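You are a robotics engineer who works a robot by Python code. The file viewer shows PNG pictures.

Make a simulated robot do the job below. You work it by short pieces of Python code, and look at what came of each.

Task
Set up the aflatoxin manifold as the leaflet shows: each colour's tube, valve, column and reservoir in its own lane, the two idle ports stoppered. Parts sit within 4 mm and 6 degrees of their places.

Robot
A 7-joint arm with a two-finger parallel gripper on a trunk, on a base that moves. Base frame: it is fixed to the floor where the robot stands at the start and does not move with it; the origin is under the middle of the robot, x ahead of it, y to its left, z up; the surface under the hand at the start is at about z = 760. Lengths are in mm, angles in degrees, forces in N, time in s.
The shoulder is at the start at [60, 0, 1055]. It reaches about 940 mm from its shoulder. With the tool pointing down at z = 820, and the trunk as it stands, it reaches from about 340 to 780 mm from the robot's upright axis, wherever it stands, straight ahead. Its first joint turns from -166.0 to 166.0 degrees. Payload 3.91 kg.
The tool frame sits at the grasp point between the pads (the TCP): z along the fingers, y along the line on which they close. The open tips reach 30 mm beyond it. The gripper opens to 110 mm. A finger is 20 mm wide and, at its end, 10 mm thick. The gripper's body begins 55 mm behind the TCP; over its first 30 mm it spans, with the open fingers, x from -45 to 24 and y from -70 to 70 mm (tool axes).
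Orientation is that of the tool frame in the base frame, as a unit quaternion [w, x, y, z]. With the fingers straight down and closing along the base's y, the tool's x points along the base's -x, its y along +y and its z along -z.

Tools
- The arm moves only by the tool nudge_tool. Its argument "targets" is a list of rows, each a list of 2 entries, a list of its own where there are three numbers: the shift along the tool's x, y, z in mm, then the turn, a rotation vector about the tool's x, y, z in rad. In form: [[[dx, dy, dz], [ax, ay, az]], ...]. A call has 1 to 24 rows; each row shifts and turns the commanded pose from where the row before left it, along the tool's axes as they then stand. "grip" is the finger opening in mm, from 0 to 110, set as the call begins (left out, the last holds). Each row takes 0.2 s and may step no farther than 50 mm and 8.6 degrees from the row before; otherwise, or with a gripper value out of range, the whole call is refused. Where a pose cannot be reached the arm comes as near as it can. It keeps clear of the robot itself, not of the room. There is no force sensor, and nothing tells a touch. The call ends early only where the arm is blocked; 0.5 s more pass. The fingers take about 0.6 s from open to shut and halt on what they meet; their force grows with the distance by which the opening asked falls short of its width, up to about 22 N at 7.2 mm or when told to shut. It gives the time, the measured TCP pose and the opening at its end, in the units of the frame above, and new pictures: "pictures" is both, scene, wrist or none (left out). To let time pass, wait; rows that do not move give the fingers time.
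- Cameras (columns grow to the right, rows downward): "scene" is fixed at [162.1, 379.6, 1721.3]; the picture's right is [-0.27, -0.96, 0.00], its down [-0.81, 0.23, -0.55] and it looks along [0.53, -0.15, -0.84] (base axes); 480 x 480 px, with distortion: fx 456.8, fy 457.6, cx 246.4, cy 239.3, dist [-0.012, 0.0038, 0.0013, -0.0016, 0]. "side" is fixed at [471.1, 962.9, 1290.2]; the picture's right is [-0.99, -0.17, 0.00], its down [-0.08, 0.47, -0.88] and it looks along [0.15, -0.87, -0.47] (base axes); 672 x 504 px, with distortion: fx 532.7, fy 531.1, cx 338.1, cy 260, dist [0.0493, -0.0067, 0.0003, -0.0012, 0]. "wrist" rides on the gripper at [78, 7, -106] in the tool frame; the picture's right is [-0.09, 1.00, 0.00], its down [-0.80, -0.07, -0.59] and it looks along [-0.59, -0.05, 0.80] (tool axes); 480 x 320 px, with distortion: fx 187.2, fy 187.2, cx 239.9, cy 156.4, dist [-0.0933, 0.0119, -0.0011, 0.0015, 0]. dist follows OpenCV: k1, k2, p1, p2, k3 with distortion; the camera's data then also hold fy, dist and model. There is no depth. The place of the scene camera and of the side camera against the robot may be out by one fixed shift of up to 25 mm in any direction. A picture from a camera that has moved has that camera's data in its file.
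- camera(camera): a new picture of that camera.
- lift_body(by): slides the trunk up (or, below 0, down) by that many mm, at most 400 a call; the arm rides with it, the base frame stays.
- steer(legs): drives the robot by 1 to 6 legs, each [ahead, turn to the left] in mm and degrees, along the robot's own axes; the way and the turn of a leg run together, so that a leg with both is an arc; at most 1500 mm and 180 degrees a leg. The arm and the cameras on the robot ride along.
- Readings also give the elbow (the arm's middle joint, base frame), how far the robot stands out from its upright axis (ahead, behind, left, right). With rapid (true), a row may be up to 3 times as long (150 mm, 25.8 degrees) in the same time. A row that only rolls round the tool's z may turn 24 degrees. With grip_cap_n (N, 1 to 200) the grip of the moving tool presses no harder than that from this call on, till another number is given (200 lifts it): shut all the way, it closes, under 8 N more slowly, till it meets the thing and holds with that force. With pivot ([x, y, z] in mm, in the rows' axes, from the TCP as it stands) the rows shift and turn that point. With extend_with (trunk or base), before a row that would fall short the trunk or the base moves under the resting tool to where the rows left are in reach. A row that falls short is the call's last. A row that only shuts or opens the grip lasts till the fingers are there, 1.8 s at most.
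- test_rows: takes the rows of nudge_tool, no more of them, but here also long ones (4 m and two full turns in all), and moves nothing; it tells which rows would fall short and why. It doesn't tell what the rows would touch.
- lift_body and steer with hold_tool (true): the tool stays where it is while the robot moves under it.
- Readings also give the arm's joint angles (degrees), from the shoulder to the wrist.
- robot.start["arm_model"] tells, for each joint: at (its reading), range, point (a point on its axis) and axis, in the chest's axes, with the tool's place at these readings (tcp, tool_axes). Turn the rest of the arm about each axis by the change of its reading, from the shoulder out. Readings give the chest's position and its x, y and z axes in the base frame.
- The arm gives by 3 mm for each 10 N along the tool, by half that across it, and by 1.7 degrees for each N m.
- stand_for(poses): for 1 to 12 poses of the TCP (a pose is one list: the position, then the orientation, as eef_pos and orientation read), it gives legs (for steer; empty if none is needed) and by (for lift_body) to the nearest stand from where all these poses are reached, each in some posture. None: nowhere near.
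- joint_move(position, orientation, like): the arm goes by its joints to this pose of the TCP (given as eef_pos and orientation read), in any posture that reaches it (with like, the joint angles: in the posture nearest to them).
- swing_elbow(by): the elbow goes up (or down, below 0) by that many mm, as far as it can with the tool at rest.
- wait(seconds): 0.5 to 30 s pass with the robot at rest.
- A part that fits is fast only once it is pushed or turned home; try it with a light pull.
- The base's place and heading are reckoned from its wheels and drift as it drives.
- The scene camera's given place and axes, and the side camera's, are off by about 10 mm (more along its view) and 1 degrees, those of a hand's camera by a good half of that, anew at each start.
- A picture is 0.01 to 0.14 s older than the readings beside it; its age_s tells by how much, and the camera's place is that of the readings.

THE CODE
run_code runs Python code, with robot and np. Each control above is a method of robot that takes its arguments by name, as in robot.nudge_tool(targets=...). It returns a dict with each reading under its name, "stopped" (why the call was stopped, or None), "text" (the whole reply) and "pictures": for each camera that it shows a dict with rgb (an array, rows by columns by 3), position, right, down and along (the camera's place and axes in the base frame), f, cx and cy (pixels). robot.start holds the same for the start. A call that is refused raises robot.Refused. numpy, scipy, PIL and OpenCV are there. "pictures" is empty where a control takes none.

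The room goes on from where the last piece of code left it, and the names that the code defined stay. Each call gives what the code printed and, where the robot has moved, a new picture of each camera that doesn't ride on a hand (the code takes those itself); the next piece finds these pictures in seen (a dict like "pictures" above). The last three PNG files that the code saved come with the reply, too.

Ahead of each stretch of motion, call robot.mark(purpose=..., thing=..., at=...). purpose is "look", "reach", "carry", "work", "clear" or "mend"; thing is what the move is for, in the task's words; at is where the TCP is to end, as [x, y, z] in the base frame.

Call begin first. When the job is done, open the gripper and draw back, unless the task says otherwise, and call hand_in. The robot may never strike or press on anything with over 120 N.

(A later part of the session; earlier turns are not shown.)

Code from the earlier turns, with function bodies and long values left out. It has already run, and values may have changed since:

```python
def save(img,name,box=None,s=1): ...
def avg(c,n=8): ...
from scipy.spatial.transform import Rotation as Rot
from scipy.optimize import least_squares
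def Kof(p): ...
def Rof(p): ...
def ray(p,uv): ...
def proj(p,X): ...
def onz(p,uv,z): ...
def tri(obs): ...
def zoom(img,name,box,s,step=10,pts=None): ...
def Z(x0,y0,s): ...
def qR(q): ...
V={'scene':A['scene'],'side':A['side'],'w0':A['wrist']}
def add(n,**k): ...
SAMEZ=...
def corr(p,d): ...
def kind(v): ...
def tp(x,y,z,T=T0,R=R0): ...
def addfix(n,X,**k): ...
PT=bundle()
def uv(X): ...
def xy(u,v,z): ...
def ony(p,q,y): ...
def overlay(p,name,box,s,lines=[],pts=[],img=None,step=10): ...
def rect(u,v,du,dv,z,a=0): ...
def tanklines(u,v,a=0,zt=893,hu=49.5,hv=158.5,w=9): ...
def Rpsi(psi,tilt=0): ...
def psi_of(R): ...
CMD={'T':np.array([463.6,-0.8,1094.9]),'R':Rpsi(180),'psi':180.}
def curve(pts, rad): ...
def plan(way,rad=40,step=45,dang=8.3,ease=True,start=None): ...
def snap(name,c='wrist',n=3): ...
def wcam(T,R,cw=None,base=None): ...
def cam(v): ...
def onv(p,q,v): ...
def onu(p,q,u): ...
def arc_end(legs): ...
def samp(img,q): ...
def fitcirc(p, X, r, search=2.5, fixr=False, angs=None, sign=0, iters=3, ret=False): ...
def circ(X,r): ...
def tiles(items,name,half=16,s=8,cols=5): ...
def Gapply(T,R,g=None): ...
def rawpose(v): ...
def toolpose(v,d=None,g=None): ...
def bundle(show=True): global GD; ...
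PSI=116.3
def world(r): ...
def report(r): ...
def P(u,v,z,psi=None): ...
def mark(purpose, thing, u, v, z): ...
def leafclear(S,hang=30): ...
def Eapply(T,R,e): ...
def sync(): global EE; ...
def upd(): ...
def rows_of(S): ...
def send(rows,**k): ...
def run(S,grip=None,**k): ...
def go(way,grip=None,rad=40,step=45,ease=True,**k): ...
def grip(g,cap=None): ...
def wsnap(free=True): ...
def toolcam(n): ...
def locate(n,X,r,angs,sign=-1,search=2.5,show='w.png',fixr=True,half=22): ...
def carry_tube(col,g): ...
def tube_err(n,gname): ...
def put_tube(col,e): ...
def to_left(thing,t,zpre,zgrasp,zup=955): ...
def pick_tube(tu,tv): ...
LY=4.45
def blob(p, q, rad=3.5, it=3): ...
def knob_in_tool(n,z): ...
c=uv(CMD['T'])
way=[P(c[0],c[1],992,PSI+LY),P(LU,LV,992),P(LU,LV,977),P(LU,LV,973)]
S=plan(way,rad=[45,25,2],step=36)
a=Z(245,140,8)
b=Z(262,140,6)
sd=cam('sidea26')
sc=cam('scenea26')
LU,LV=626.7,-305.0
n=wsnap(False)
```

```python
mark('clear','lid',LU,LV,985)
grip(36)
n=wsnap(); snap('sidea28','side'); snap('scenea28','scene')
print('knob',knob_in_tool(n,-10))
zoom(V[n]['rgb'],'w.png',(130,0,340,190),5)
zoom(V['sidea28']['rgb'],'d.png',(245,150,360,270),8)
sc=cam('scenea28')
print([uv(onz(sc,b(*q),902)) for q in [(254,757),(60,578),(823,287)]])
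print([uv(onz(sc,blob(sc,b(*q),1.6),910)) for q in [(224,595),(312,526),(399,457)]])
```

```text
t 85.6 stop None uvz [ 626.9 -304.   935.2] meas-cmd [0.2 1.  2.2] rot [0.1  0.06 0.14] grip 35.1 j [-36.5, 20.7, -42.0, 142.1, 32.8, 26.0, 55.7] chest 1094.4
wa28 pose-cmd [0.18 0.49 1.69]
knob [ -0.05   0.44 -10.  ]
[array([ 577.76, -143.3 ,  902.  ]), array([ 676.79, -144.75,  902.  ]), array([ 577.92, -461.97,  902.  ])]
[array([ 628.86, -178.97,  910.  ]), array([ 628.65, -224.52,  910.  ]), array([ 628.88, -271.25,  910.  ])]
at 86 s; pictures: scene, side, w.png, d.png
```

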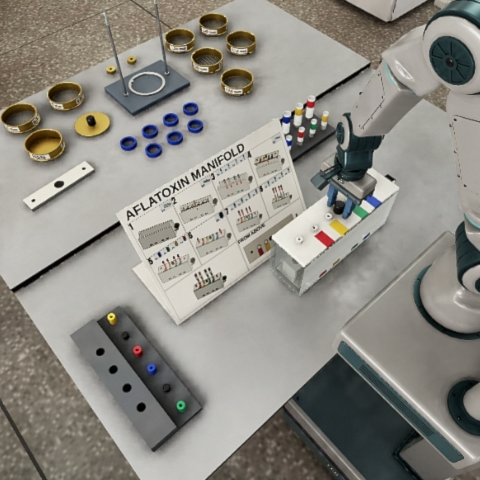

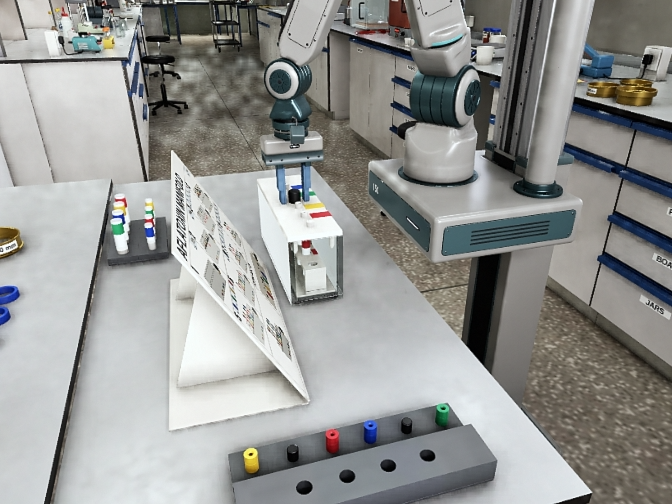

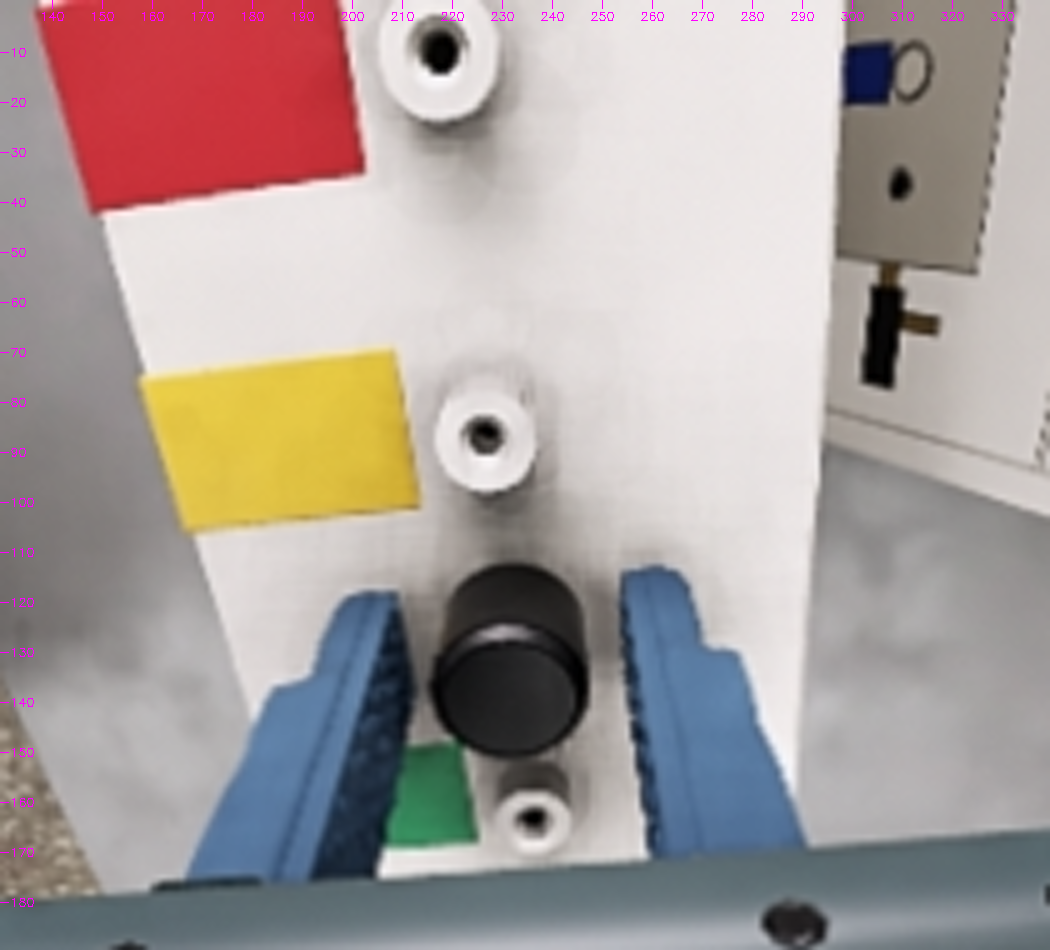

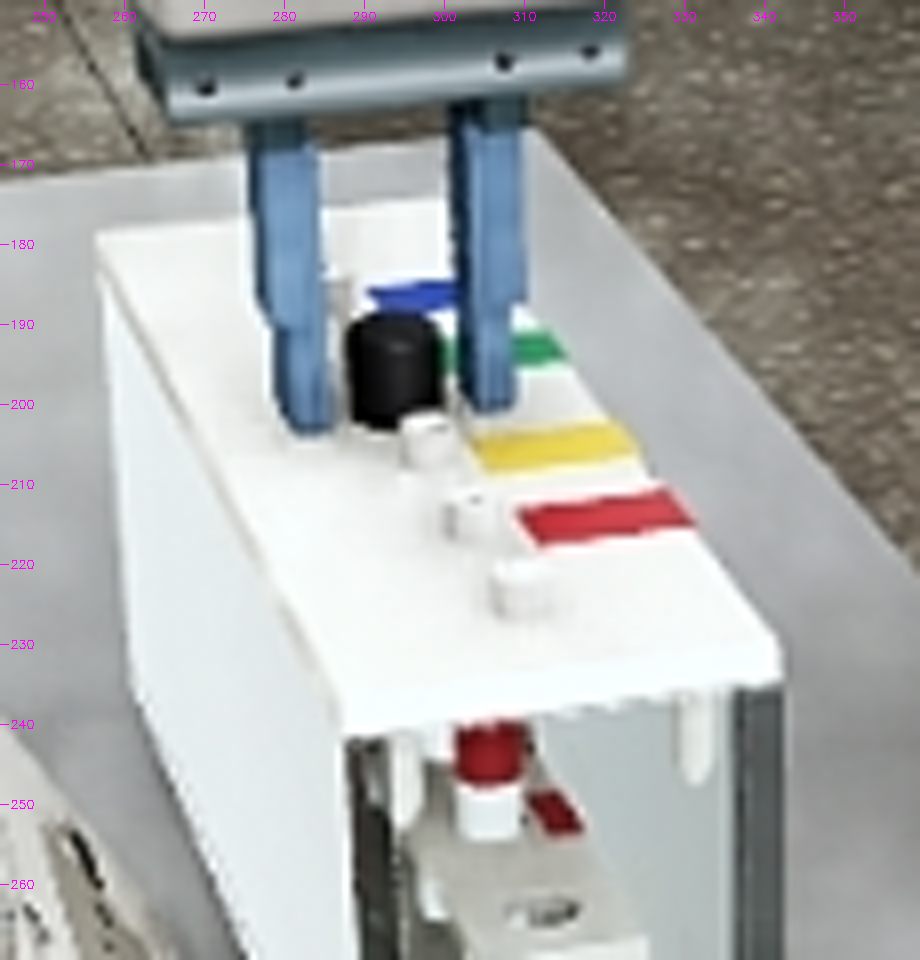

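```python
p=cam('wa28'); a=Z(130,0,5); T,R=toolpose('wa28')
for q in [(440,48),(485,434),(533,818)]: print(uv(onz(p,blob(p,a(*q),5),910)))
def to_left(thing,t,zpre,zgrasp,zup=975,gripw=None):
    c=uv(CMD['T'])
    way=[P(c[0],c[1],zup),P(640,-100,zup),P(min(t[0],700),min(t[1]-70,140),min(zup,950)),P(t[0],t[1],zpre+55),P(t[0],t[1],zpre+8),P(t[0],t[1],zpre)]
    if t[0]>720: way=[P(c[0],c[1],zup),P(640,-100,zup),P(700,170,min(zup,955)),P(t[0],t[1]+8,zpre+60),P(t[0],t[1],zpre+8),P(t[0],t[1],zpre)]
    S=plan(way[:-1],rad=[40,80,50,35],step=47); S=np.vstack([S,way[-1]]); cl=leafclear(S); print(len(S),cl); assert cl>30
    mark('reach',thing,t[0],t[1],zgrasp); run(S,grip=gripw)
to_left('blue valve',uv(PT['v_b'])+np.array([0,0.5,0]),850,815)
n=wsnap(); overlay(cam(n),'w.png',(110,70,370,160),5,[circ(PT['v_'+c],7.5) for c in 'grby']+[circ(PT[c],6) for c in('st1','st2')])
```

```text
[ 626.78 -223.91  910.  ]
[ 626.64 -269.86  910.  ]
[ 626.89 -339.54  910.  ]
15 83
t 89.0 stop None uvz [656.4 209.8 848.8] meas-cmd [ 2.8 -2.  -1.2] rot [0.04 0.16 0.08] grip 35.5 j [-76.0, 60.4, -32.1, 80.1, 37.1, 50.4, 122.5] chest 1094.6
wa29 pose-cmd [ 2.27 -1.63 -1.32]
at 89 s; pictures: scene, side, w.png
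```

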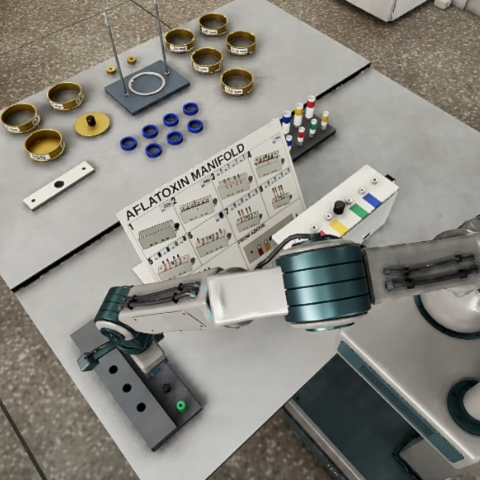

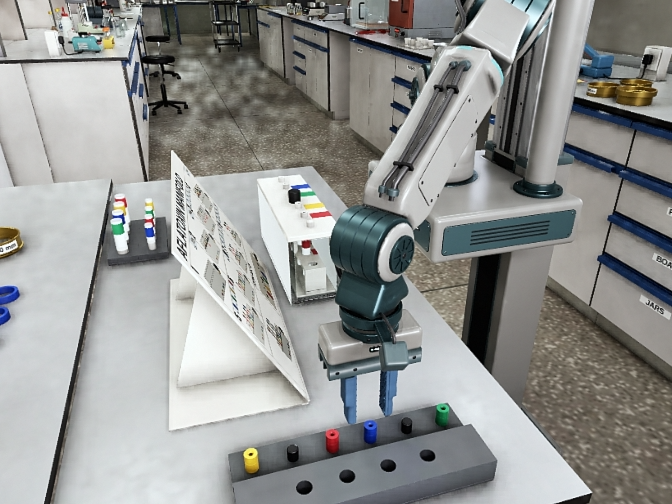

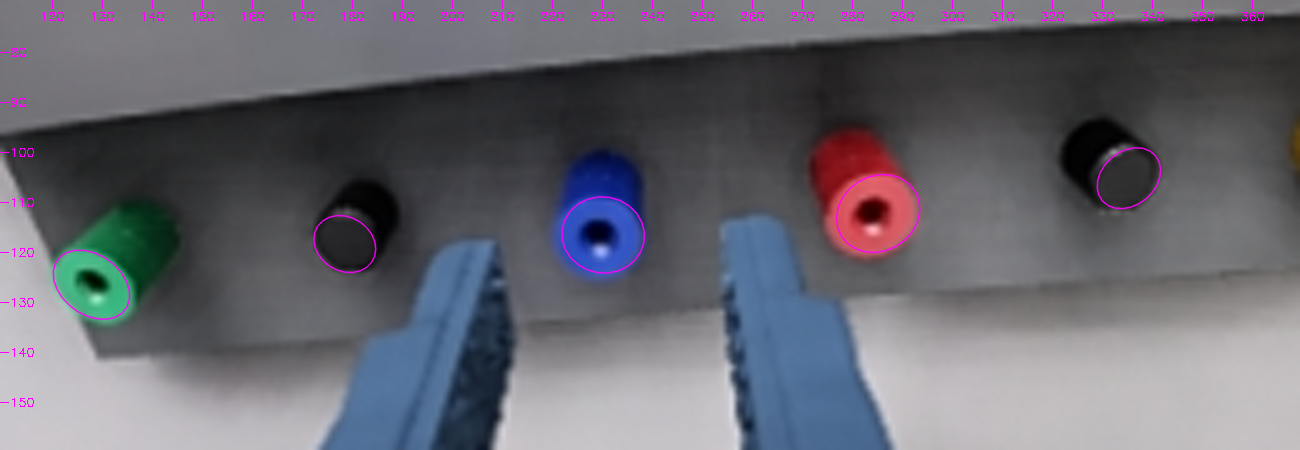

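```python
p=cam('wa29'); items=[]; T,R=toolpose('wa29')
for c in 'gbr':
    X,r_=fitcirc(p,PT['v_'+c],8,search=1.5); print(c,uv(X),r_,uv(X-T)); items.append((p,X,[circ(X,r_)],c))
tiles(items,'t.png',half=18,s=10)
t=uv(PT['v_b'])
run([P(t[0]-0.7,t[1]+0.7,z) for z in (843,831,820,816,815)],grip=28)
n=wsnap(); tc=toolcam(n); X,r_=fitcirc(tc,[0,0,801.2-toolpose(n)[0][2]],8.1,search=2.5); print('top in tool',uv(X),r_)
tiles([(tc,X,[circ(X,r_)],'')],'w.png',half=35,s=10)
```

```text
g [554.15 210.71 801.17] 7.960426571564997 [-101.97    0.56  -47.39]
b [652.8  210.81 801.22] 7.955440934451781 [ -3.32   0.66 -47.35]
r [702.28 211.01 801.28] 8.004340936458524 [ 46.17   0.87 -47.28]
t 90.3 stop None uvz [654.1 212.5 814.6] meas-cmd [ 1.1  0.4 -0.4] rot [-0.12  0.2  -0.01] grip 28.3 j [-75.2, 63.7, -30.5, 79.1, 38.2, 47.7, 122.2] chest 1094.6
wa30 pose-cmd [ 0.79 -0.02 -0.21]
top in tool [ -1.43  -0.57 -13.57] 7.9620146230734665
at 90 s; pictures: scene, side, t.png, w.png
```

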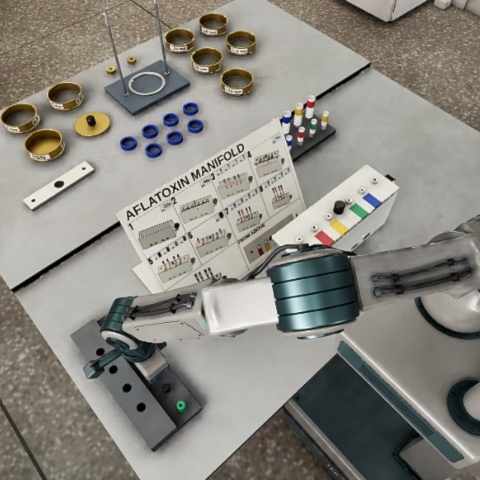

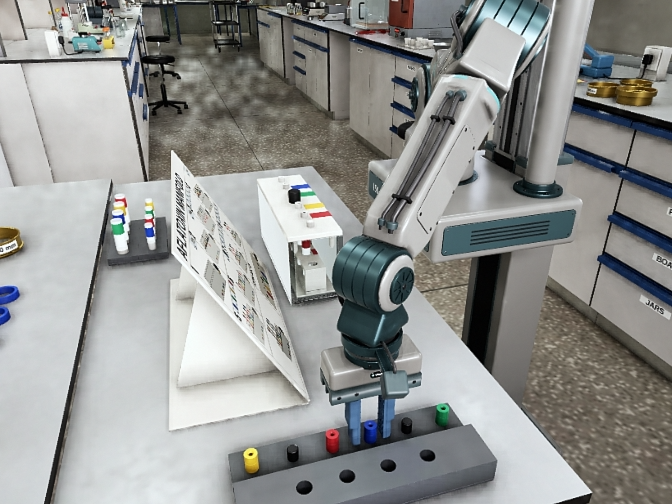

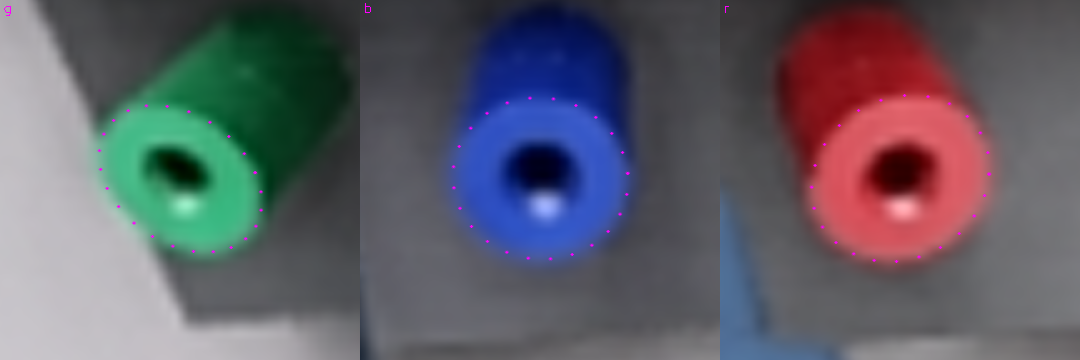

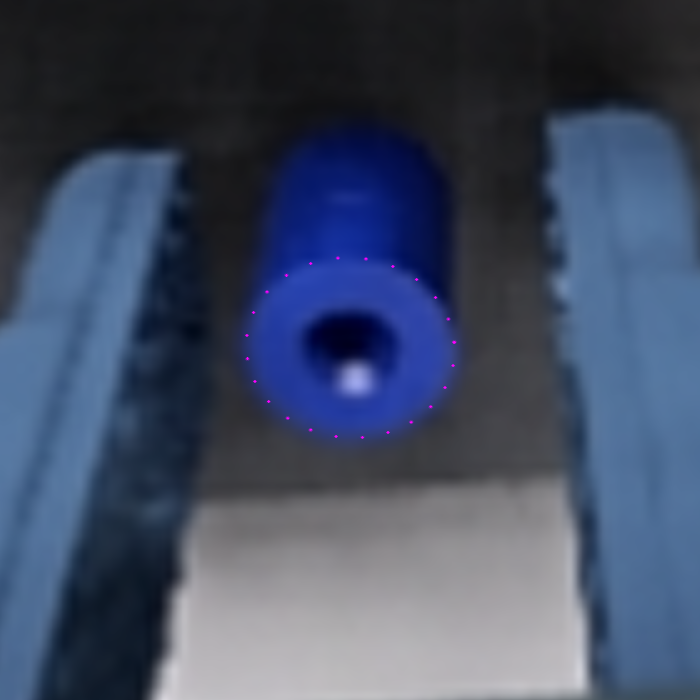

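```python
c=uv(CMD['T']); run([P(c[0]-1.5,c[1]-0.4,815)])
grip(0,cap=200)
n=wsnap(False); tc=toolcam(n); X,r_=fitcirc(tc,[0,0,-13.6],8,search=2.0,fixr=True); print('top in tool',uv(X),r_)
c=uv(CMD['T']); mark('carry','blue valve',627,-384,948)
run([P(c[0],c[1],z) for z in (820,832,855,875)])
n=wsnap(); tc=toolcam(n); X,r_=fitcirc(tc,[0,0,-13.6],8,search=2.0,fixr=True); print('top in tool',uv(X),r_)
tiles([(tc,X,[circ(X,r_)],'')],'w.png',half=35,s=10)
snap('sidea32','side',6); T,R=toolpose(n)
q=proj(cam('sidea32'),T+R@np.array([0,0,30.]))[0].round().astype(int)
zoom(V['sidea32']['rgb'],'d.png',(q[0]-35,q[1]-35,q[0]+35,q[1]+55),12,pts=proj(cam('sidea32'),[T+R@np.array([0,0,z]) for z in (13.6,30,37.6,47.6)]))
```

```text
t 91.0 stop None uvz [652.8 213.1 814.4] meas-cmd [ 1.3  1.4 -0.6] rot [-0.12  0.2   0.08] grip 28.3 j [-75.4, 63.6, -30.5, 79.4, 38.2, 47.5, 122.2] chest 1094.8
t 91.5 stop None uvz [653.1 212.6 814.7] meas-cmd [ 1.6  0.9 -0.3] rot [-0.12  0.2   0.08] grip 15.3 j [-75.4, 63.6, -30.5, 79.3, 38.2, 47.6, 122.3] chest 1094.8
wa31 pose-cmd [ 1.6   0.8  -0.26]
top in tool [  0.33  -0.73 -13.6 ] 8
t 92.8 stop None uvz [652.7 211.8 873. ] meas-cmd [ 1.2  0.1 -2. ] rot [-0.12  0.2   0.08] grip 15.3 j [-76.8, 57.7, -32.7, 81.0, 35.6, 51.9, 123.5] chest 1094.7
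wa32 pose-cmd [ 0.5  -0.3  -1.51]
top in tool [  0.36  -0.4  -13.6 ] 8
at 93 s; pictures: scene, side, w.png, d.png
```

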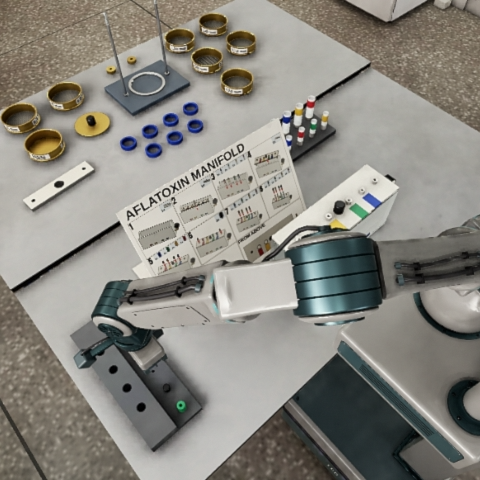

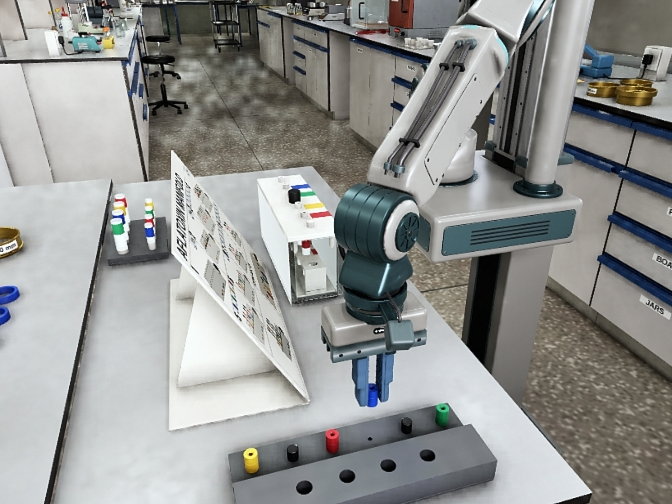

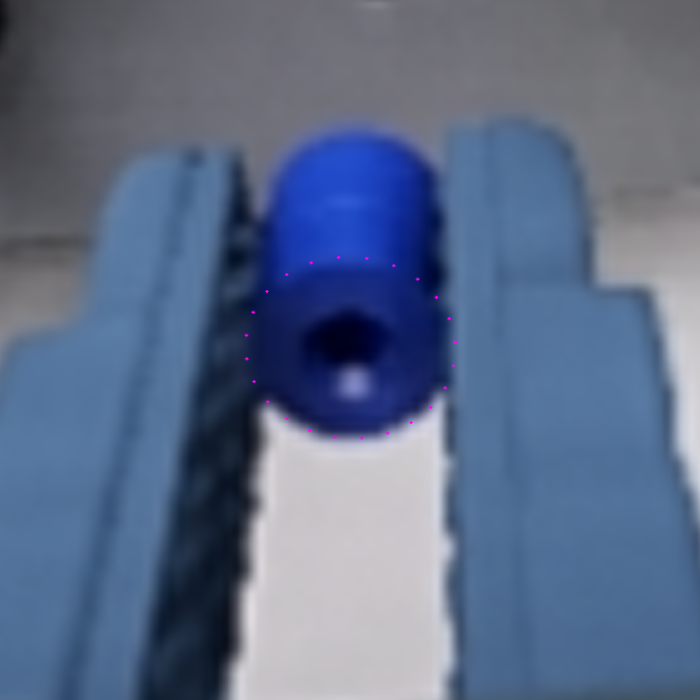

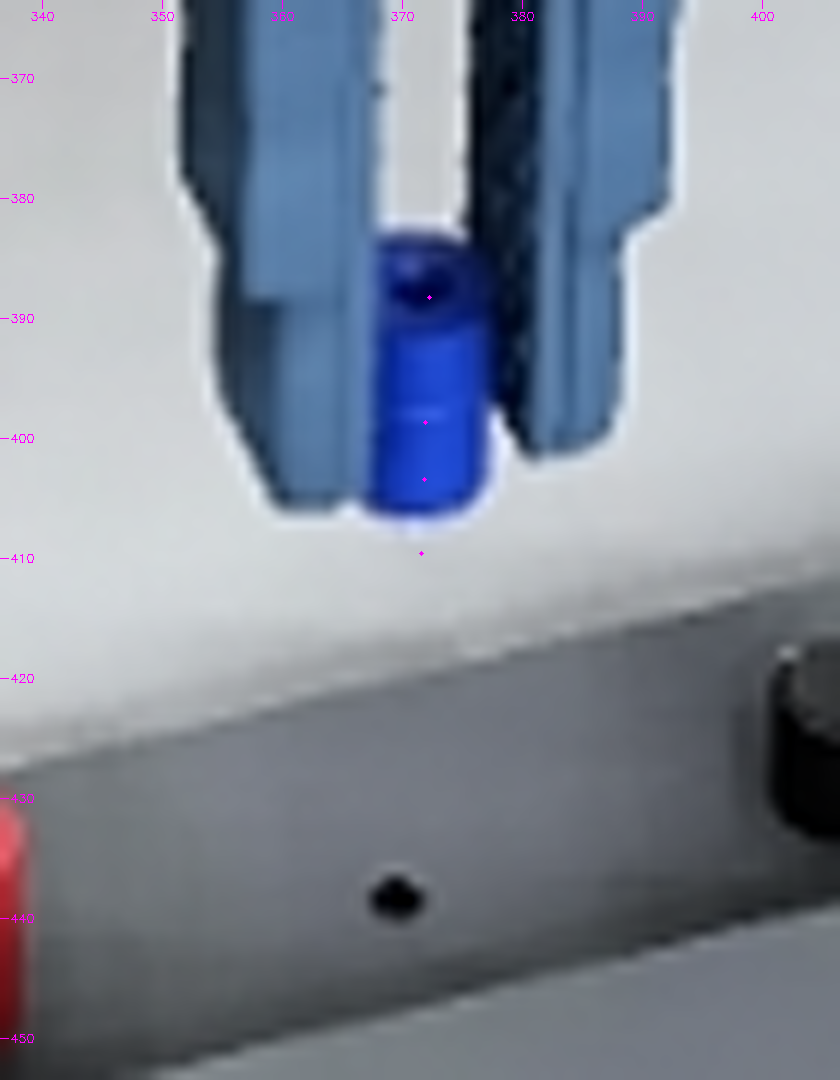

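```python
im=V['sidea32']['rgb'].astype(float); im=np.clip((im-170)*3.5,0,255).astype(np.uint8)
zoom(im,'d.png',(355,395,390,420),25,step=5)
p=cam('wa29')
for c in 'gbr':
    X,r_=fitcirc(p,PT['v_'+c],8,search=1.5); add('v_'+c,wa29=proj(p,X)[0])
p=cam('wa30'); X,r_=fitcirc(p,PT['v_b'],8,search=2); add('v_b',wa30=proj(p,X)[0])
items=[]
for c,vs in [('r',['wa30','wa32']),('g',['wa30','wa32'])]:
    for v in vs:
        p=cam(v); X,r_=fitcirc(p,PT['v_'+c],8,search=2); items.append((p,X,[circ(X,r_)],v+c)); print(v,c,uv(X),r_); add('v_'+c,**{v:proj(p,X)[0]})
for v,gs in [('wa4',['G3']),('wa5',['G3']),('wa16',['G1']),('wa21',['G0'])]:
    for g in gs:
        p=cam(v); X,r_=fitcirc(p,PT[g],8.8,search=2,sign=1); items.append((p,X,[circ(X,r_)],v+g)); print(v,g,uv(X),r_); add(g,**{v:proj(p,X)[0]})
tiles(items,'t.png',half=18,s=8,cols=4)
SAMEZ.append(['G0','G3'])
bundle()
for n in ['knob','lp_r','lp_y','G0','G1','G3','G5','v_g','v_b','v_r','v_y','st1','st2','t_g','c_b','c_y','R_r']: print(n,uv(PT[n]).round(1),end='; ')
upd()
```

```text
wa30 r [702.05 211.59 801.28] 8.055804743657884
wa32 r [702.63 211.65 801.28] 8.12894231708278
wa30 g [553.14 211.18 801.17] 7.8046156409201695
wa32 g [553.56 211.49 801.17] 8.082980678569255
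wa4 G3 [ 626.45 -337.97  826.86] 8.75012316013218
wa5 G3 [ 626.25 -336.71  826.86] 8.703425661966161
wa16 G1 [ 625.55 -223.23  826.86] 8.657981706363962
wa21 G0 [ 625.9  -176.53  826.81] 8.578042732049152
scene rms 0.27 [('ft_nl', array([1.4, 0.6]))] 
scene9 rms 0.08 [] 
side rms 0.2 [] 
side9 rms 0.07 [] 
sidea0 rms 0.73 [((10.0, 17.0, 30.0), array([ 0.3, -1.2]))] 
w0 rms 0.34 [((-10.0, -55.0, 30.0), array([0.4, 0.9])), ((-10.0, 55.0, 30.0), array([-1.4,  0.7]))] [ 0.42  0.58  0.14  0.02 -0.02 -0.01]
w1 rms 0.38 [((10.0, -20.0, 30.0), array([ 0.2, -1. ])), ((-10.0, -20.0, 30.0), array([0.8, 1.6])), ((10.0, 20.0, 30.0), array([-1. , -0.5]))] [-0.53 -0.36 -0.61 -0.08  0.1  -0.04]
w5 rms 0.11 [] [ 0.24 -0.25  0.35 -0.03 -0.04  0.06]
w8 rms 0.06 [] [-0.13  0.08 -0.15  0.02  0.01  0.01]
wa0 rms 0.12 [] [ 0.01  0.66 -0.16  0.01 -0.04 -0.03]
wa1 rms 0.15 [] [-0.58 -0.46  0.03 -0.07  0.01  0.04]
wa16 rms 0.08 [] [ 0.31  0.05 -0.    0.   -0.02 -0.01]
wa21 rms 0.15 [] [ 0.25 -0.59  0.07 -0.04 -0.02  0.  ]
wa23 rms 0.06 [] [-0.26 -0.15 -0.05 -0.    0.01 -0.  ]
wa29 rms 0.15 [] [-0.22  0.58  0.35  0.01  0.03 -0.02]
wa30 rms 0.07 [] [ 0.39  0.16 -0.03  0.01 -0.01 -0.02]
wa32 rms 0.04 [] [ 0.06 -0.19  0.01 -0.01 -0.    0.01]
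wa4 rms 0.11 [] [-0.24  0.35 -0.04  0.03  0.02  0.  ]
wa5 rms 0.1 [] [ 0.24 -0.35  0.05 -0.02 -0.02 -0.  ]
{'scene': array([10.51, 10.89, -4.14, -0.7 ,  0.06,  0.26]), 'side': array([ 18.22,  -0.38, -14.29,  -0.33,  -0.23,  -0.35]), 'wrist': array([ 5.22,  6.76,  2.3 ,  0.09, -0.35, -0.23])} [-0.4   4.5   2.99  0.2 ]
knob [ 762.4 -661.   819.8]; lp_r [ 756.5 -581.3  805.6]; lp_y [ 759.8 -627.   805.6]; G0 [ 626.1 -177.9  826.9]; G1 [ 626.3 -223.8  827. ]; G3 [ 626.5 -337.7  826.9]; G5 [ 627.5 -429.2  826.9]; v_g [553.7 210.6 800.9]; v_b [653.3 210.8 801. ]; v_r [703.1 210.9 801. ]; v_y [803.1 210.8 801. ]; st1 [602.9 210.4 793.3]; st2 [752.2 211.1 793.2]; t_g [753.  269.9 864.6]; c_b [ 916.2 -441.9  833.3]; c_y [ 916.  -591.5  833.3]; R_r [ 975.7 -591.4  850.6];
at 93 s; pictures: d.png, t.png
```

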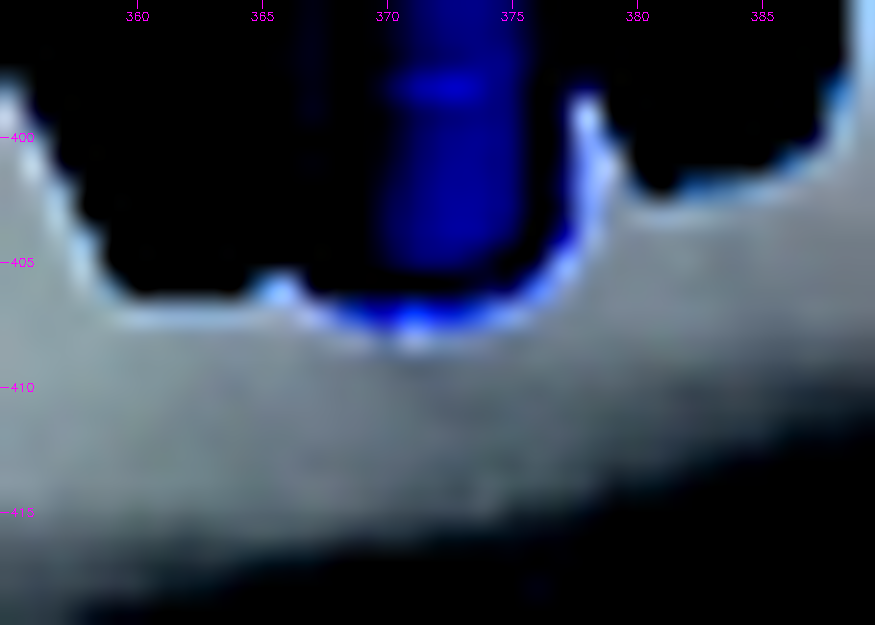

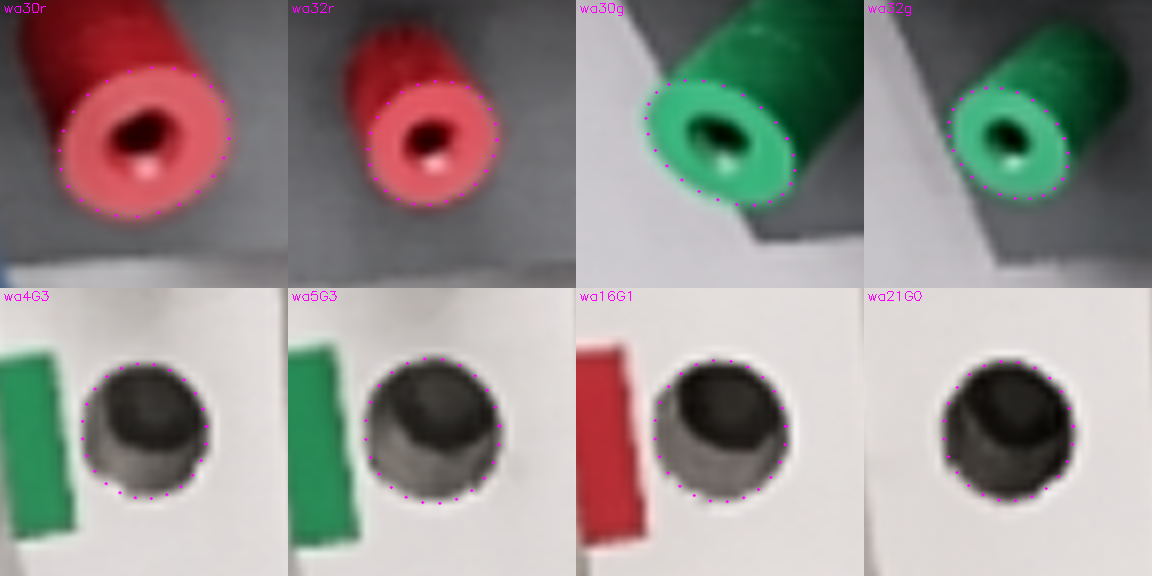

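```python
LC=np.array([626.8,-304.2]); ZP=909.8
PORT={k:np.array([LC[0],LC[1]+d]) for k,d in zip(['i0','r','y','g','b','i1'],[126,80.1,34.3,-34.3,-80.1,-126])}
def carry_left(thing,g,zpre,zfin,zup,hang=50):
    c=uv(CMD['T']); z1=max(c[2]+70,890)
    if c[0]>720: way=[P(c[0],c[1],z1),P(700,175,max(z1+30,950)),P(640,-80,zup)]; rad=[30,45,60,25]
    else: way=[P(c[0],c[1],z1+20),P((c[0]+g[0])/2,-60,zup)]; rad=[40,60,25]
    way+=[P(g[0],g[1],zup),P(g[0],g[1],zpre+4)]
    S=np.vstack([plan(way,rad=rad,step=45),P(g[0],g[1],zpre+1),P(g[0],g[1],zpre)]); cl=leafclear(S,hang); print(len(S),cl); assert cl>30
    mark('carry',thing,g[0],g[1],zfin); run(S)
carry_left('blue valve',PORT['b']+np.array([-0.3,0.4]),970,948,995)
n=wsnap(); snap('sidea33','side',6); p=cam(n); T,R=toolpose(n)
overlay(p,'w.png',(150,0,310,170),7,[circ(xy(*g,ZP),7) for g in PORT.values()])
q=proj(cam('sidea33'),T+R@np.array([0,0,30.]))[0].round().astype(int)
zoom(V['sidea33']['rgb'],'d.png',(q[0]-25,q[1]-25,q[0]+25,q[1]+35),16,pts=proj(cam('sidea33'),[T+R@np.array([0,0,z]) for z in (13.6,37.6,45)]+[xy(*PORT['b'],ZP)]))
```

```text
19 102
t 96.9 stop None uvz [ 625.9 -382.3  971.1] meas-cmd [-0.6  1.6  1.1] rot [-0.12  0.2   0.06] grip 15.3 j [-31.1, 17.0, -51.4, 138.9, 24.7, 32.9, 49.3] chest 1094.5
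wa33 pose-cmd [-0.41  1.4   0.67]
at 97 s; pictures: scene, side, w.png, d.png
```

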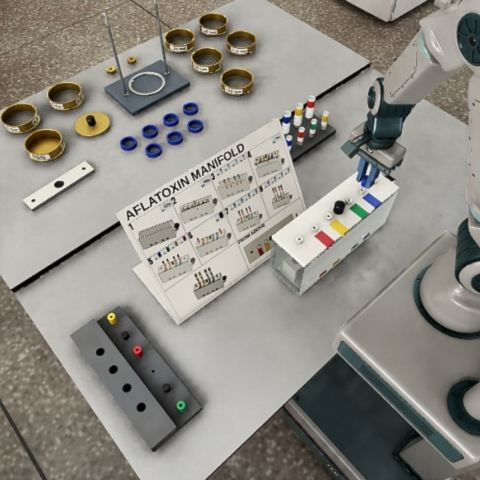

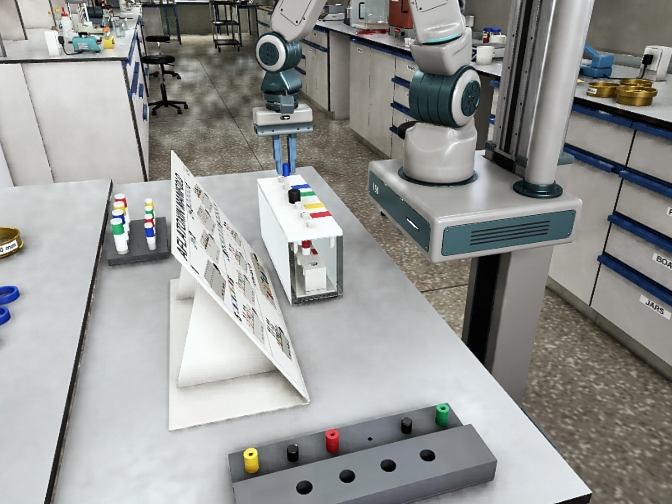

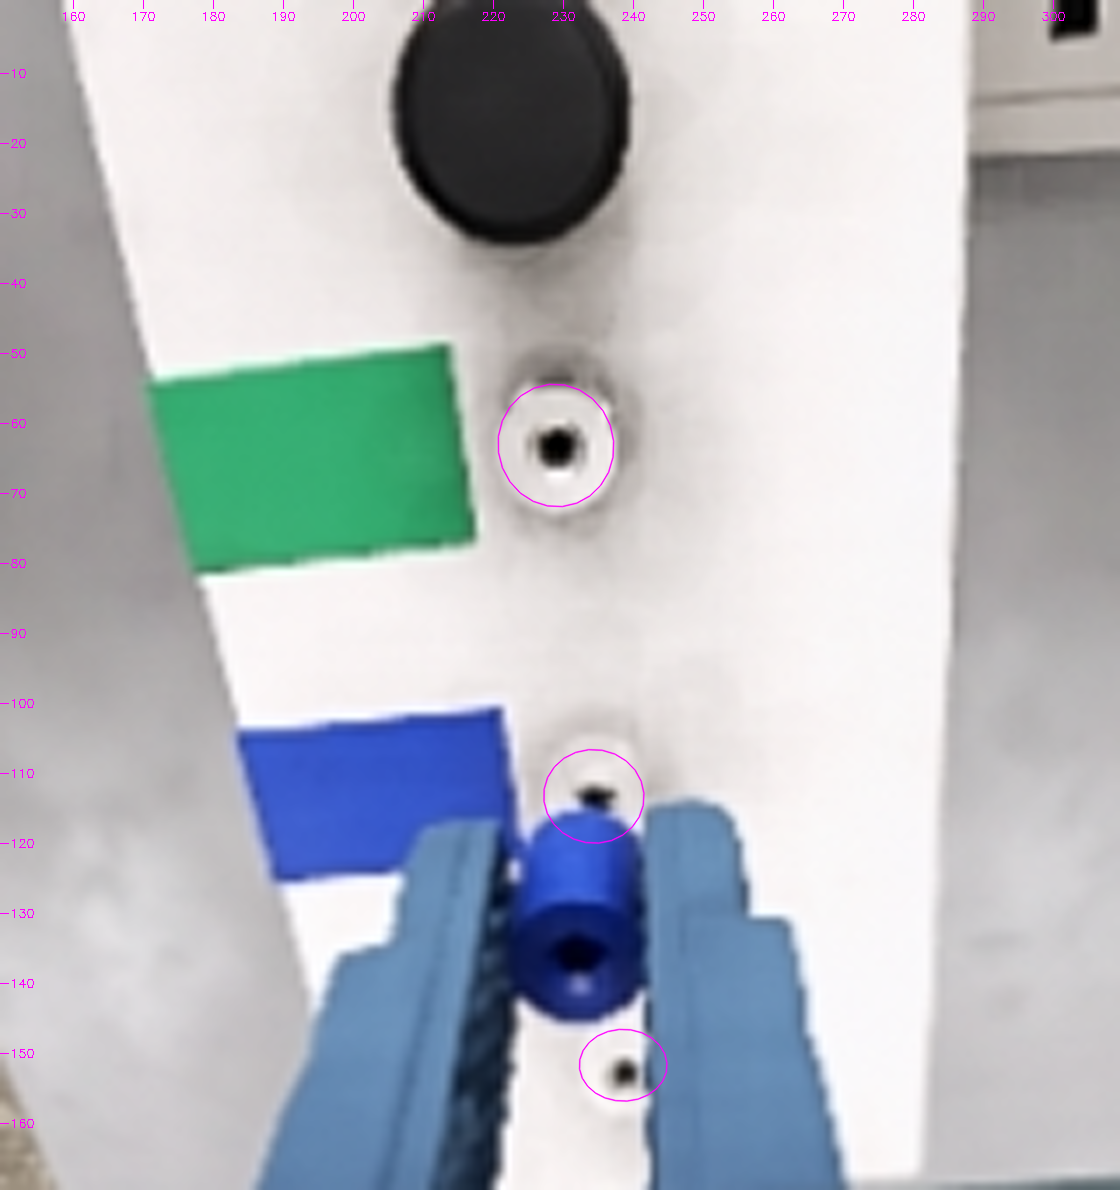

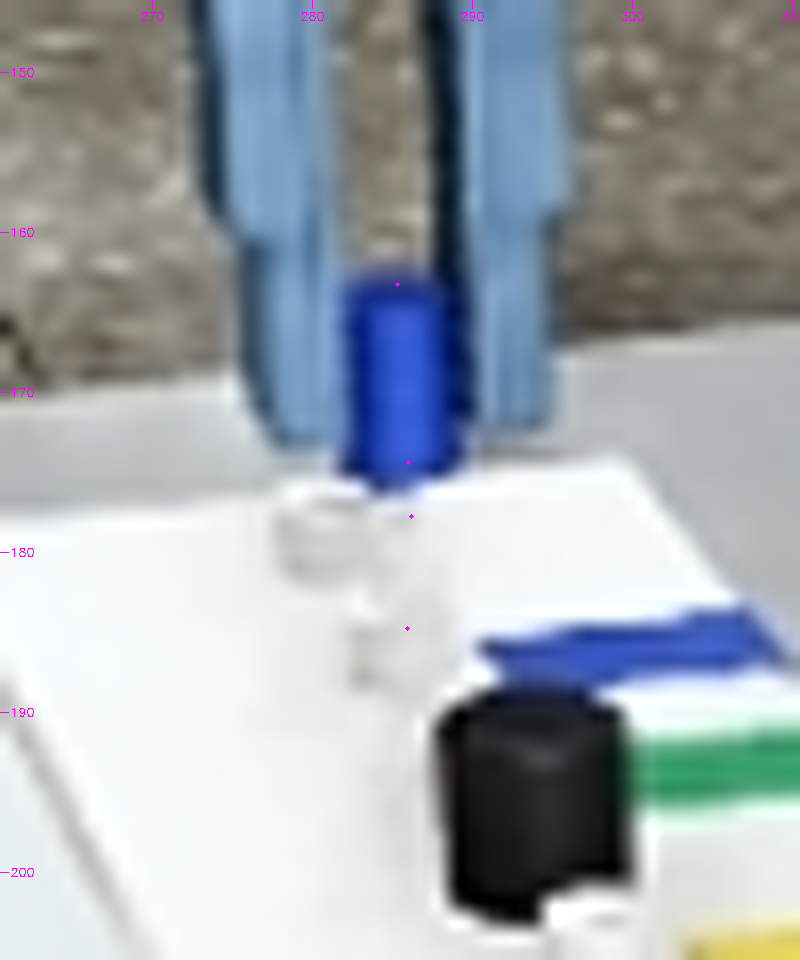

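```python
LM=dict(hw=11.7,ui=-12.,uo=-50.,d1=34.3,d2=80.1); LZ=902.0; LYAW=0.0
COL={'r':lambda I:I[...,0]-I[...,1],'y':lambda I:(I[...,0]+I[...,1])/2-I[...,2],'g':lambda I:I[...,1]-I[...,0],'b':lambda I:I[...,2]-I[...,0]}
def lidpt(a,b,z,lc=None,yaw=None):
    lc=LC if lc is None else lc; yaw=np.radians(LYAW if yaw is None else yaw)
    return xy(lc[0]+a*np.cos(yaw)-b*np.sin(yaw),lc[1]+a*np.sin(yaw)+b*np.cos(yaw),z)
def lane(c,m): return {'r':m['d2'],'y':m['d1'],'g':-m['d1'],'b':-m['d2']}[c]
def edgept(c,k,t,m):
    # point and outward normal (lid frame) on edge k of mark c
    v=lane(c,m)
    if k<2: s=1 if k==0 else -1; return (m['uo']+(m['ui']-m['uo'])*t,v+s*m['hw']),(0,s)
    if k==2: return (m['ui'],v+(2*t-1)*m['hw']),(1,0)
    return (m['uo'],v+(2*t-1)*m['hw']),(-1,0)
def find_edges(p,lc,lz,yaw,m,search=3.0):
    E=[]; img=p['rgb']
    for c in 'rygb':
        for k in range(4):
            for t in np.linspace(0.12,0.88,9 if k<2 else 6):
                (a,b),(na,nb)=edgept(c,k,t,m); s=np.linspace(-search,search,49)
                q=proj(p,[lidpt(a+na*x,b+nb*x,lz,lc,yaw) for x in s])
                if q[:,1].min()<2 or q[:,1].max()>166 or q[:,0].min()<2: continue
                I=samp(img,q); ch=COL[c](I); out=I[-3:].mean(0)
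                if ch[:3].mean()<45 or out.max()-out.min()>22 or (k<3 and out.mean()<130): continue
                if c=='b' and I[:3,1].mean()>0.62*I[:3,2].mean(): continue
                g=np.gradient(I,axis=0); G=np.linalg.norm(g,axis=1); j=G.argmax()
                if j<3 or j>45: continue
                w=np.clip(G-0.6*G[j],0,None)*(np.abs(np.arange(49)-j)<10); jj=(w*np.arange(49)).sum()/w.sum()
                E.append((c,k,t,np.array([np.interp(jj,np.arange(49),q[:,i]) for i in(0,1)])))
    return E
def edge_res(p,E,lc,lz,yaw,m):
    A_=[];B_=[]
    for c,k,t,q in E:
        A_.append(lidpt(*edgept(c,k,t-.03,m)[0],lz,lc,yaw)); B_.append(lidpt(*edgept(c,k,t+.03,m)[0],lz,lc,yaw))
    a,b=proj(p,A_),proj(p,B_); d=b-a; d/=np.linalg.norm(d,axis=1)[:,None]; e=np.array([x[3] for x in E])-a
    return d[:,0]*e[:,1]-d[:,1]*e[:,0]
def camd(n,d):
    T,R=toolpose(n); return wcam(T+xy(*d[:3]),Rot.from_rotvec(np.radians(xy(*d[3:]))).as_matrix()@R,base=V[n])
vs={'wa23':(np.array([762.4,-660.7]),797.9,4.45),'wa24':(np.array([762.4,-660.7]),797.9,4.45),'wa28':(LC,LZ,0),'wa33':(LC,LZ,0)}
ED={v:find_edges(cam(v),*vs[v],LM) for v in vs}; print({v:len(e) for v,e in ED.items()})
BL={'wa23':[('r',(224.3,13.8)),('y',(230.6,72.7)),('g',(237.5,137.3))],'wa24':[('r',(217,10.3)),('y',(226.3,86.5)),('g',(235.3,162.3))],'wa28':[('r',(217.5,9.2)),('y',(226.5,86.3)),('g',(236,163))],'wa33':[('g',(229,63.3))]}
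BL={v:[(c,blob(V[v],q,4.5 if q[1]<100 else 3.5)) for c,q in l] for v,l in BL.items()}
keys=list(LM)
def f(x,show=False):
    m=dict(zip(keys,x[:5])); r=[]
    for i,v in enumerate(vs):
        d=x[8+6*i:14+6*i]; p=camd(v,d); lc,lz,yaw=vs[v]; yaw=yaw+(x[7] if lz>850 else 0)
        e=edge_res(p,ED[v],lc,lz,yaw,m); eb=proj(p,[lidpt(x[6],lane(c,m),lz+x[5],lc,yaw) for c,q in BL[v]])-np.array([q for c,q in BL[v]])
        if show: print(v,d.round(2),'rms',e.std().round(2),eb.round(2).tolist())
        r+=[e/0.35,eb.ravel()/0.25,d[:3]/np.array([1,1,0.6]),d[3:]/0.12]
    return np.concatenate(r)
s=least_squares(f,np.r_[[LM[k] for k in keys],6.5,0,0,np.zeros(24)],loss='soft_l1'); f(s.x,True); print(dict(zip(keys,s.x[:5].round(2))),'blob z,u, yaw',s.x[5:8])
```

```text
{'wa23': 74, 'wa24': 58, 'wa28': 55, 'wa33': 54}
wa23 [ 0.05  0.8   0.43  0.03  0.   -0.03] rms 0.16 [[-0.08, 0.12], [0.09, 0.63], [0.03, -0.02]]
wa24 [-0.08  0.97 -0.21  0.02 -0.01 -0.07] rms 0.17 [[-0.19, -0.02], [0.09, 1.17], [0.21, -0.4]]
wa28 [-0.24  0.62 -0.71  0.07 -0.    0.03] rms 0.16 [[-0.13, 0.2], [0.4, 0.93], [0.11, -0.38]]
wa33 [ 0.16  0.49 -0.11  0.   -0.01 -0.04] rms 0.15 [[-0.14, 0.22]]
{'hw': np.float64(11.98), 'ui': np.float64(-11.87), 'uo': np.float64(-50.46), 'd1': np.float64(34.07), 'd2': np.float64(80.35)} blob z,u, yaw [8.05 0.27 0.15]
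at 97 s; pictures: none, as the robot has not moved
```

```python
LM=dict(hw=12.,ui=-12.1,uo=-50.65,d1=34.05,d2=80.2); LYAW=0.15; LC=np.array([627.1,-304.7]); LZ=902.3; ZP=LZ+8
LANE=dict(zip(['i0','r','y','g','b','i1'],[126.2,80.2,34.05,-34.05,-80.2,-126.2]))
PORT={k:uv(lidpt(0,d,0))[:2] for k,d in LANE.items()}
def lidfit(n,sz=0.6):
    d=np.zeros(6)
    for srch in(3.5,2.0):
        E=find_edges(camd(n,d),LC,LZ,LYAW,LM,srch)
        s=least_squares(lambda d:np.r_[edge_res(camd(n,d),E,LC,LZ,LYAW,LM)/0.35,d[:3]/np.array([2,2,sz]),d[3:]/0.1],d,loss='soft_l1'); d=s.x
    T,R=toolpose(n); T=T+xy(*d[:3]); R=Rot.from_rotvec(np.radians(xy(*d[3:]))).as_matrix()@R
    V[n]['fit']=(T,R); V[n]['fitcam']=camd(n,d)
    print(n,'edges',len(E),'rms',edge_res(camd(n,d),E,LC,LZ,LYAW,LM).std().round(2),'d',d.round(2),'tcp',uv(T),'tcp-cmd',uv(T-V[n]['cmdT'])); return T,R
def held_valve(n,zt=13.7,show=True):
    tc=toolcam(n)
    X,_=fitcirc(tc,[0,0,-zt],8,search=2.0,fixr=True,angs=np.r_[np.arange(40,141,7.5),np.arange(220,321,7.5)])
    B,_=fitcirc(tc,[X[0],X[1],-zt-23.8],8,search=1.8,fixr=True,angs=np.arange(35,146,5))
    print('valve top',uv(X),'bottom',uv(B))
    if show: tiles([(tc,(X+B)/2,[circ(X,8),circ(B,8)],n)],'t.png',half=28,s=10)
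    return uv(X),uv(B)
def tipworld(T,R,h,z):
    # h: offset (u,v) in the upright tool frame, z: depth below the TCP
    return uv(T+R@Rpsi(PSI).T@xy(h[0],h[1],-z))
T,R=lidfit('wa33'); X,B=held_valve('wa33'); held_valve('wa30'); held_valve('wa32')
h=(X[:2]+B[:2])/2; tip=tipworld(T,R,h,45); print('tip',tip,'port',PORT['b'],'err',PORT['b']-tip[:2],'cmd',uv(CMD['T']))
```

```text
wa33 edges 54 rms 0.16 d [ 0.27  0.04 -0.05  0.    0.   -0.  ] tcp [ 626.34 -382.39  970.69] tcp-cmd [-0.14  1.44  0.63]
valve top [  0.26  -0.55 -13.7 ] bottom [  0.35  -1.38 -37.5 ]
valve top [ -1.38  -0.68 -13.7 ] bottom [ -1.36  -0.85 -37.5 ]
valve top [  0.27  -0.51 -13.7 ] bottom [  0.32  -1.21 -37.5 ]
tip [ 626.47 -383.36  925.69] port [ 627.31 -384.9 ] err [ 0.84 -1.54] cmd [ 626.48 -383.83  970.06]
at 97 s; pictures: t.png
```

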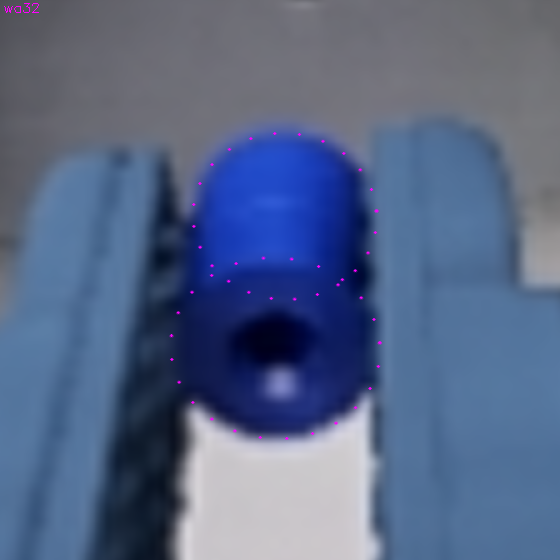

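```python
run([P(627.3,-384.7,z) for z in (965,961,959)])
n=wsnap(); T,R=lidfit(n); h=np.array([0.3,-1.1]); tip=tipworld(T,R,h,45); print('tip',tip,'err',PORT['b']-tip[:2],'cmd',uv(CMD['T']))
overlay(V[n]['fitcam'],'w.png',(190,50,280,170),8,[circ(xy(*g,ZP),7) for g in PORT.values()])
```

```text
t 97.9 stop None uvz [ 628.7 -382.9  958. ] meas-cmd [ 1.4  1.8 -1. ] rot [-0.02  0.26  0.06] grip 15.3 j [-28.1, 19.1, -48.7, 139.1, 28.0, 31.4, 46.0] chest 1094.6
wa34 pose-cmd [ 0.23  0.82 -0.09]
wa34 edges 53 rms 0.13 d [-0.12  0.04 -0.13 -0.01 -0.   -0.01] tcp [ 627.43 -383.8   958.78] tcp-cmd [ 0.1   0.86 -0.22]
tip [ 627.53 -384.89  913.78] err [-0.22 -0.01] cmd [ 627.32 -384.66  959.  ]
at 98 s; pictures: scene, side, w.png
```

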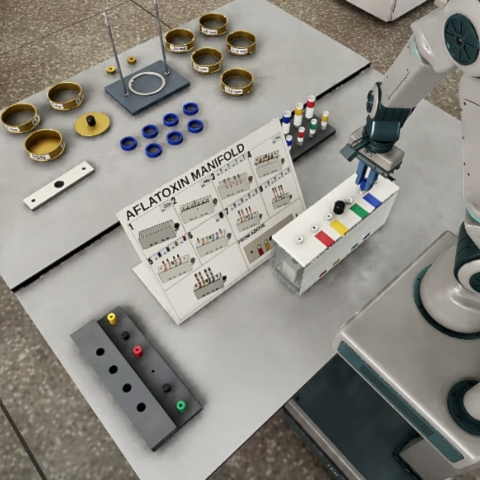

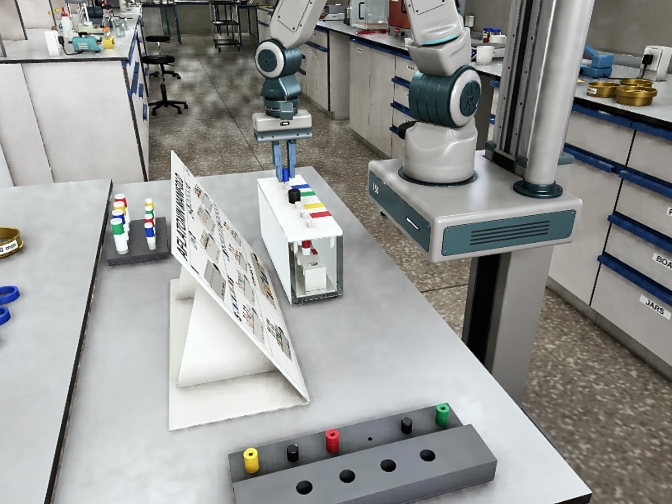

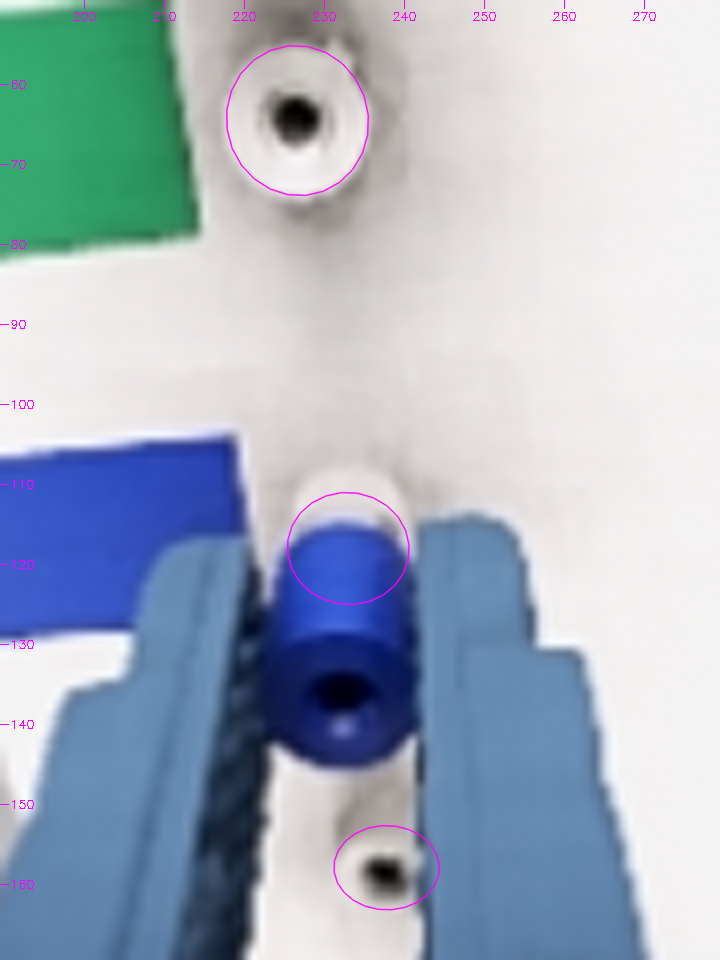

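```python
mark('work','blue valve',627.2,-384.5,948)
run([P(627.2,-384.5,z) for z in (956.5,954,951.5,949,947,945)])
n=wsnap(False); T,R=lidfit(n,sz=1.0); held_valve(n)
overlay(V[n]['fitcam'],'w.png',(190,50,280,170),8,[circ(xy(*g,ZP),7) for g in PORT.values()])
```

```text
t 99.3 stop None uvz [ 626.8 -384.1  951.8] meas-cmd [-0.4  0.4  6.8] rot [ 0.1   0.06 -0.04] grip 15.3 j [-27.4, 20.8, -48.2, 139.4, 31.5, 30.4, 42.8] chest 1095.8
wa35 pose-cmd [-0.59  0.83  6.58]
wa35 edges 51 rms 0.15 d [ 0.57  0.01 -0.06 -0.01 -0.   -0.01] tcp [ 627.18 -383.65  951.52] tcp-cmd [-0.02  0.85  6.52]
valve top [  0.37  -0.69 -13.7 ] bottom [  0.16  -1.   -37.5 ]
at 99 s; pictures: scene, side, t.png, w.png
```

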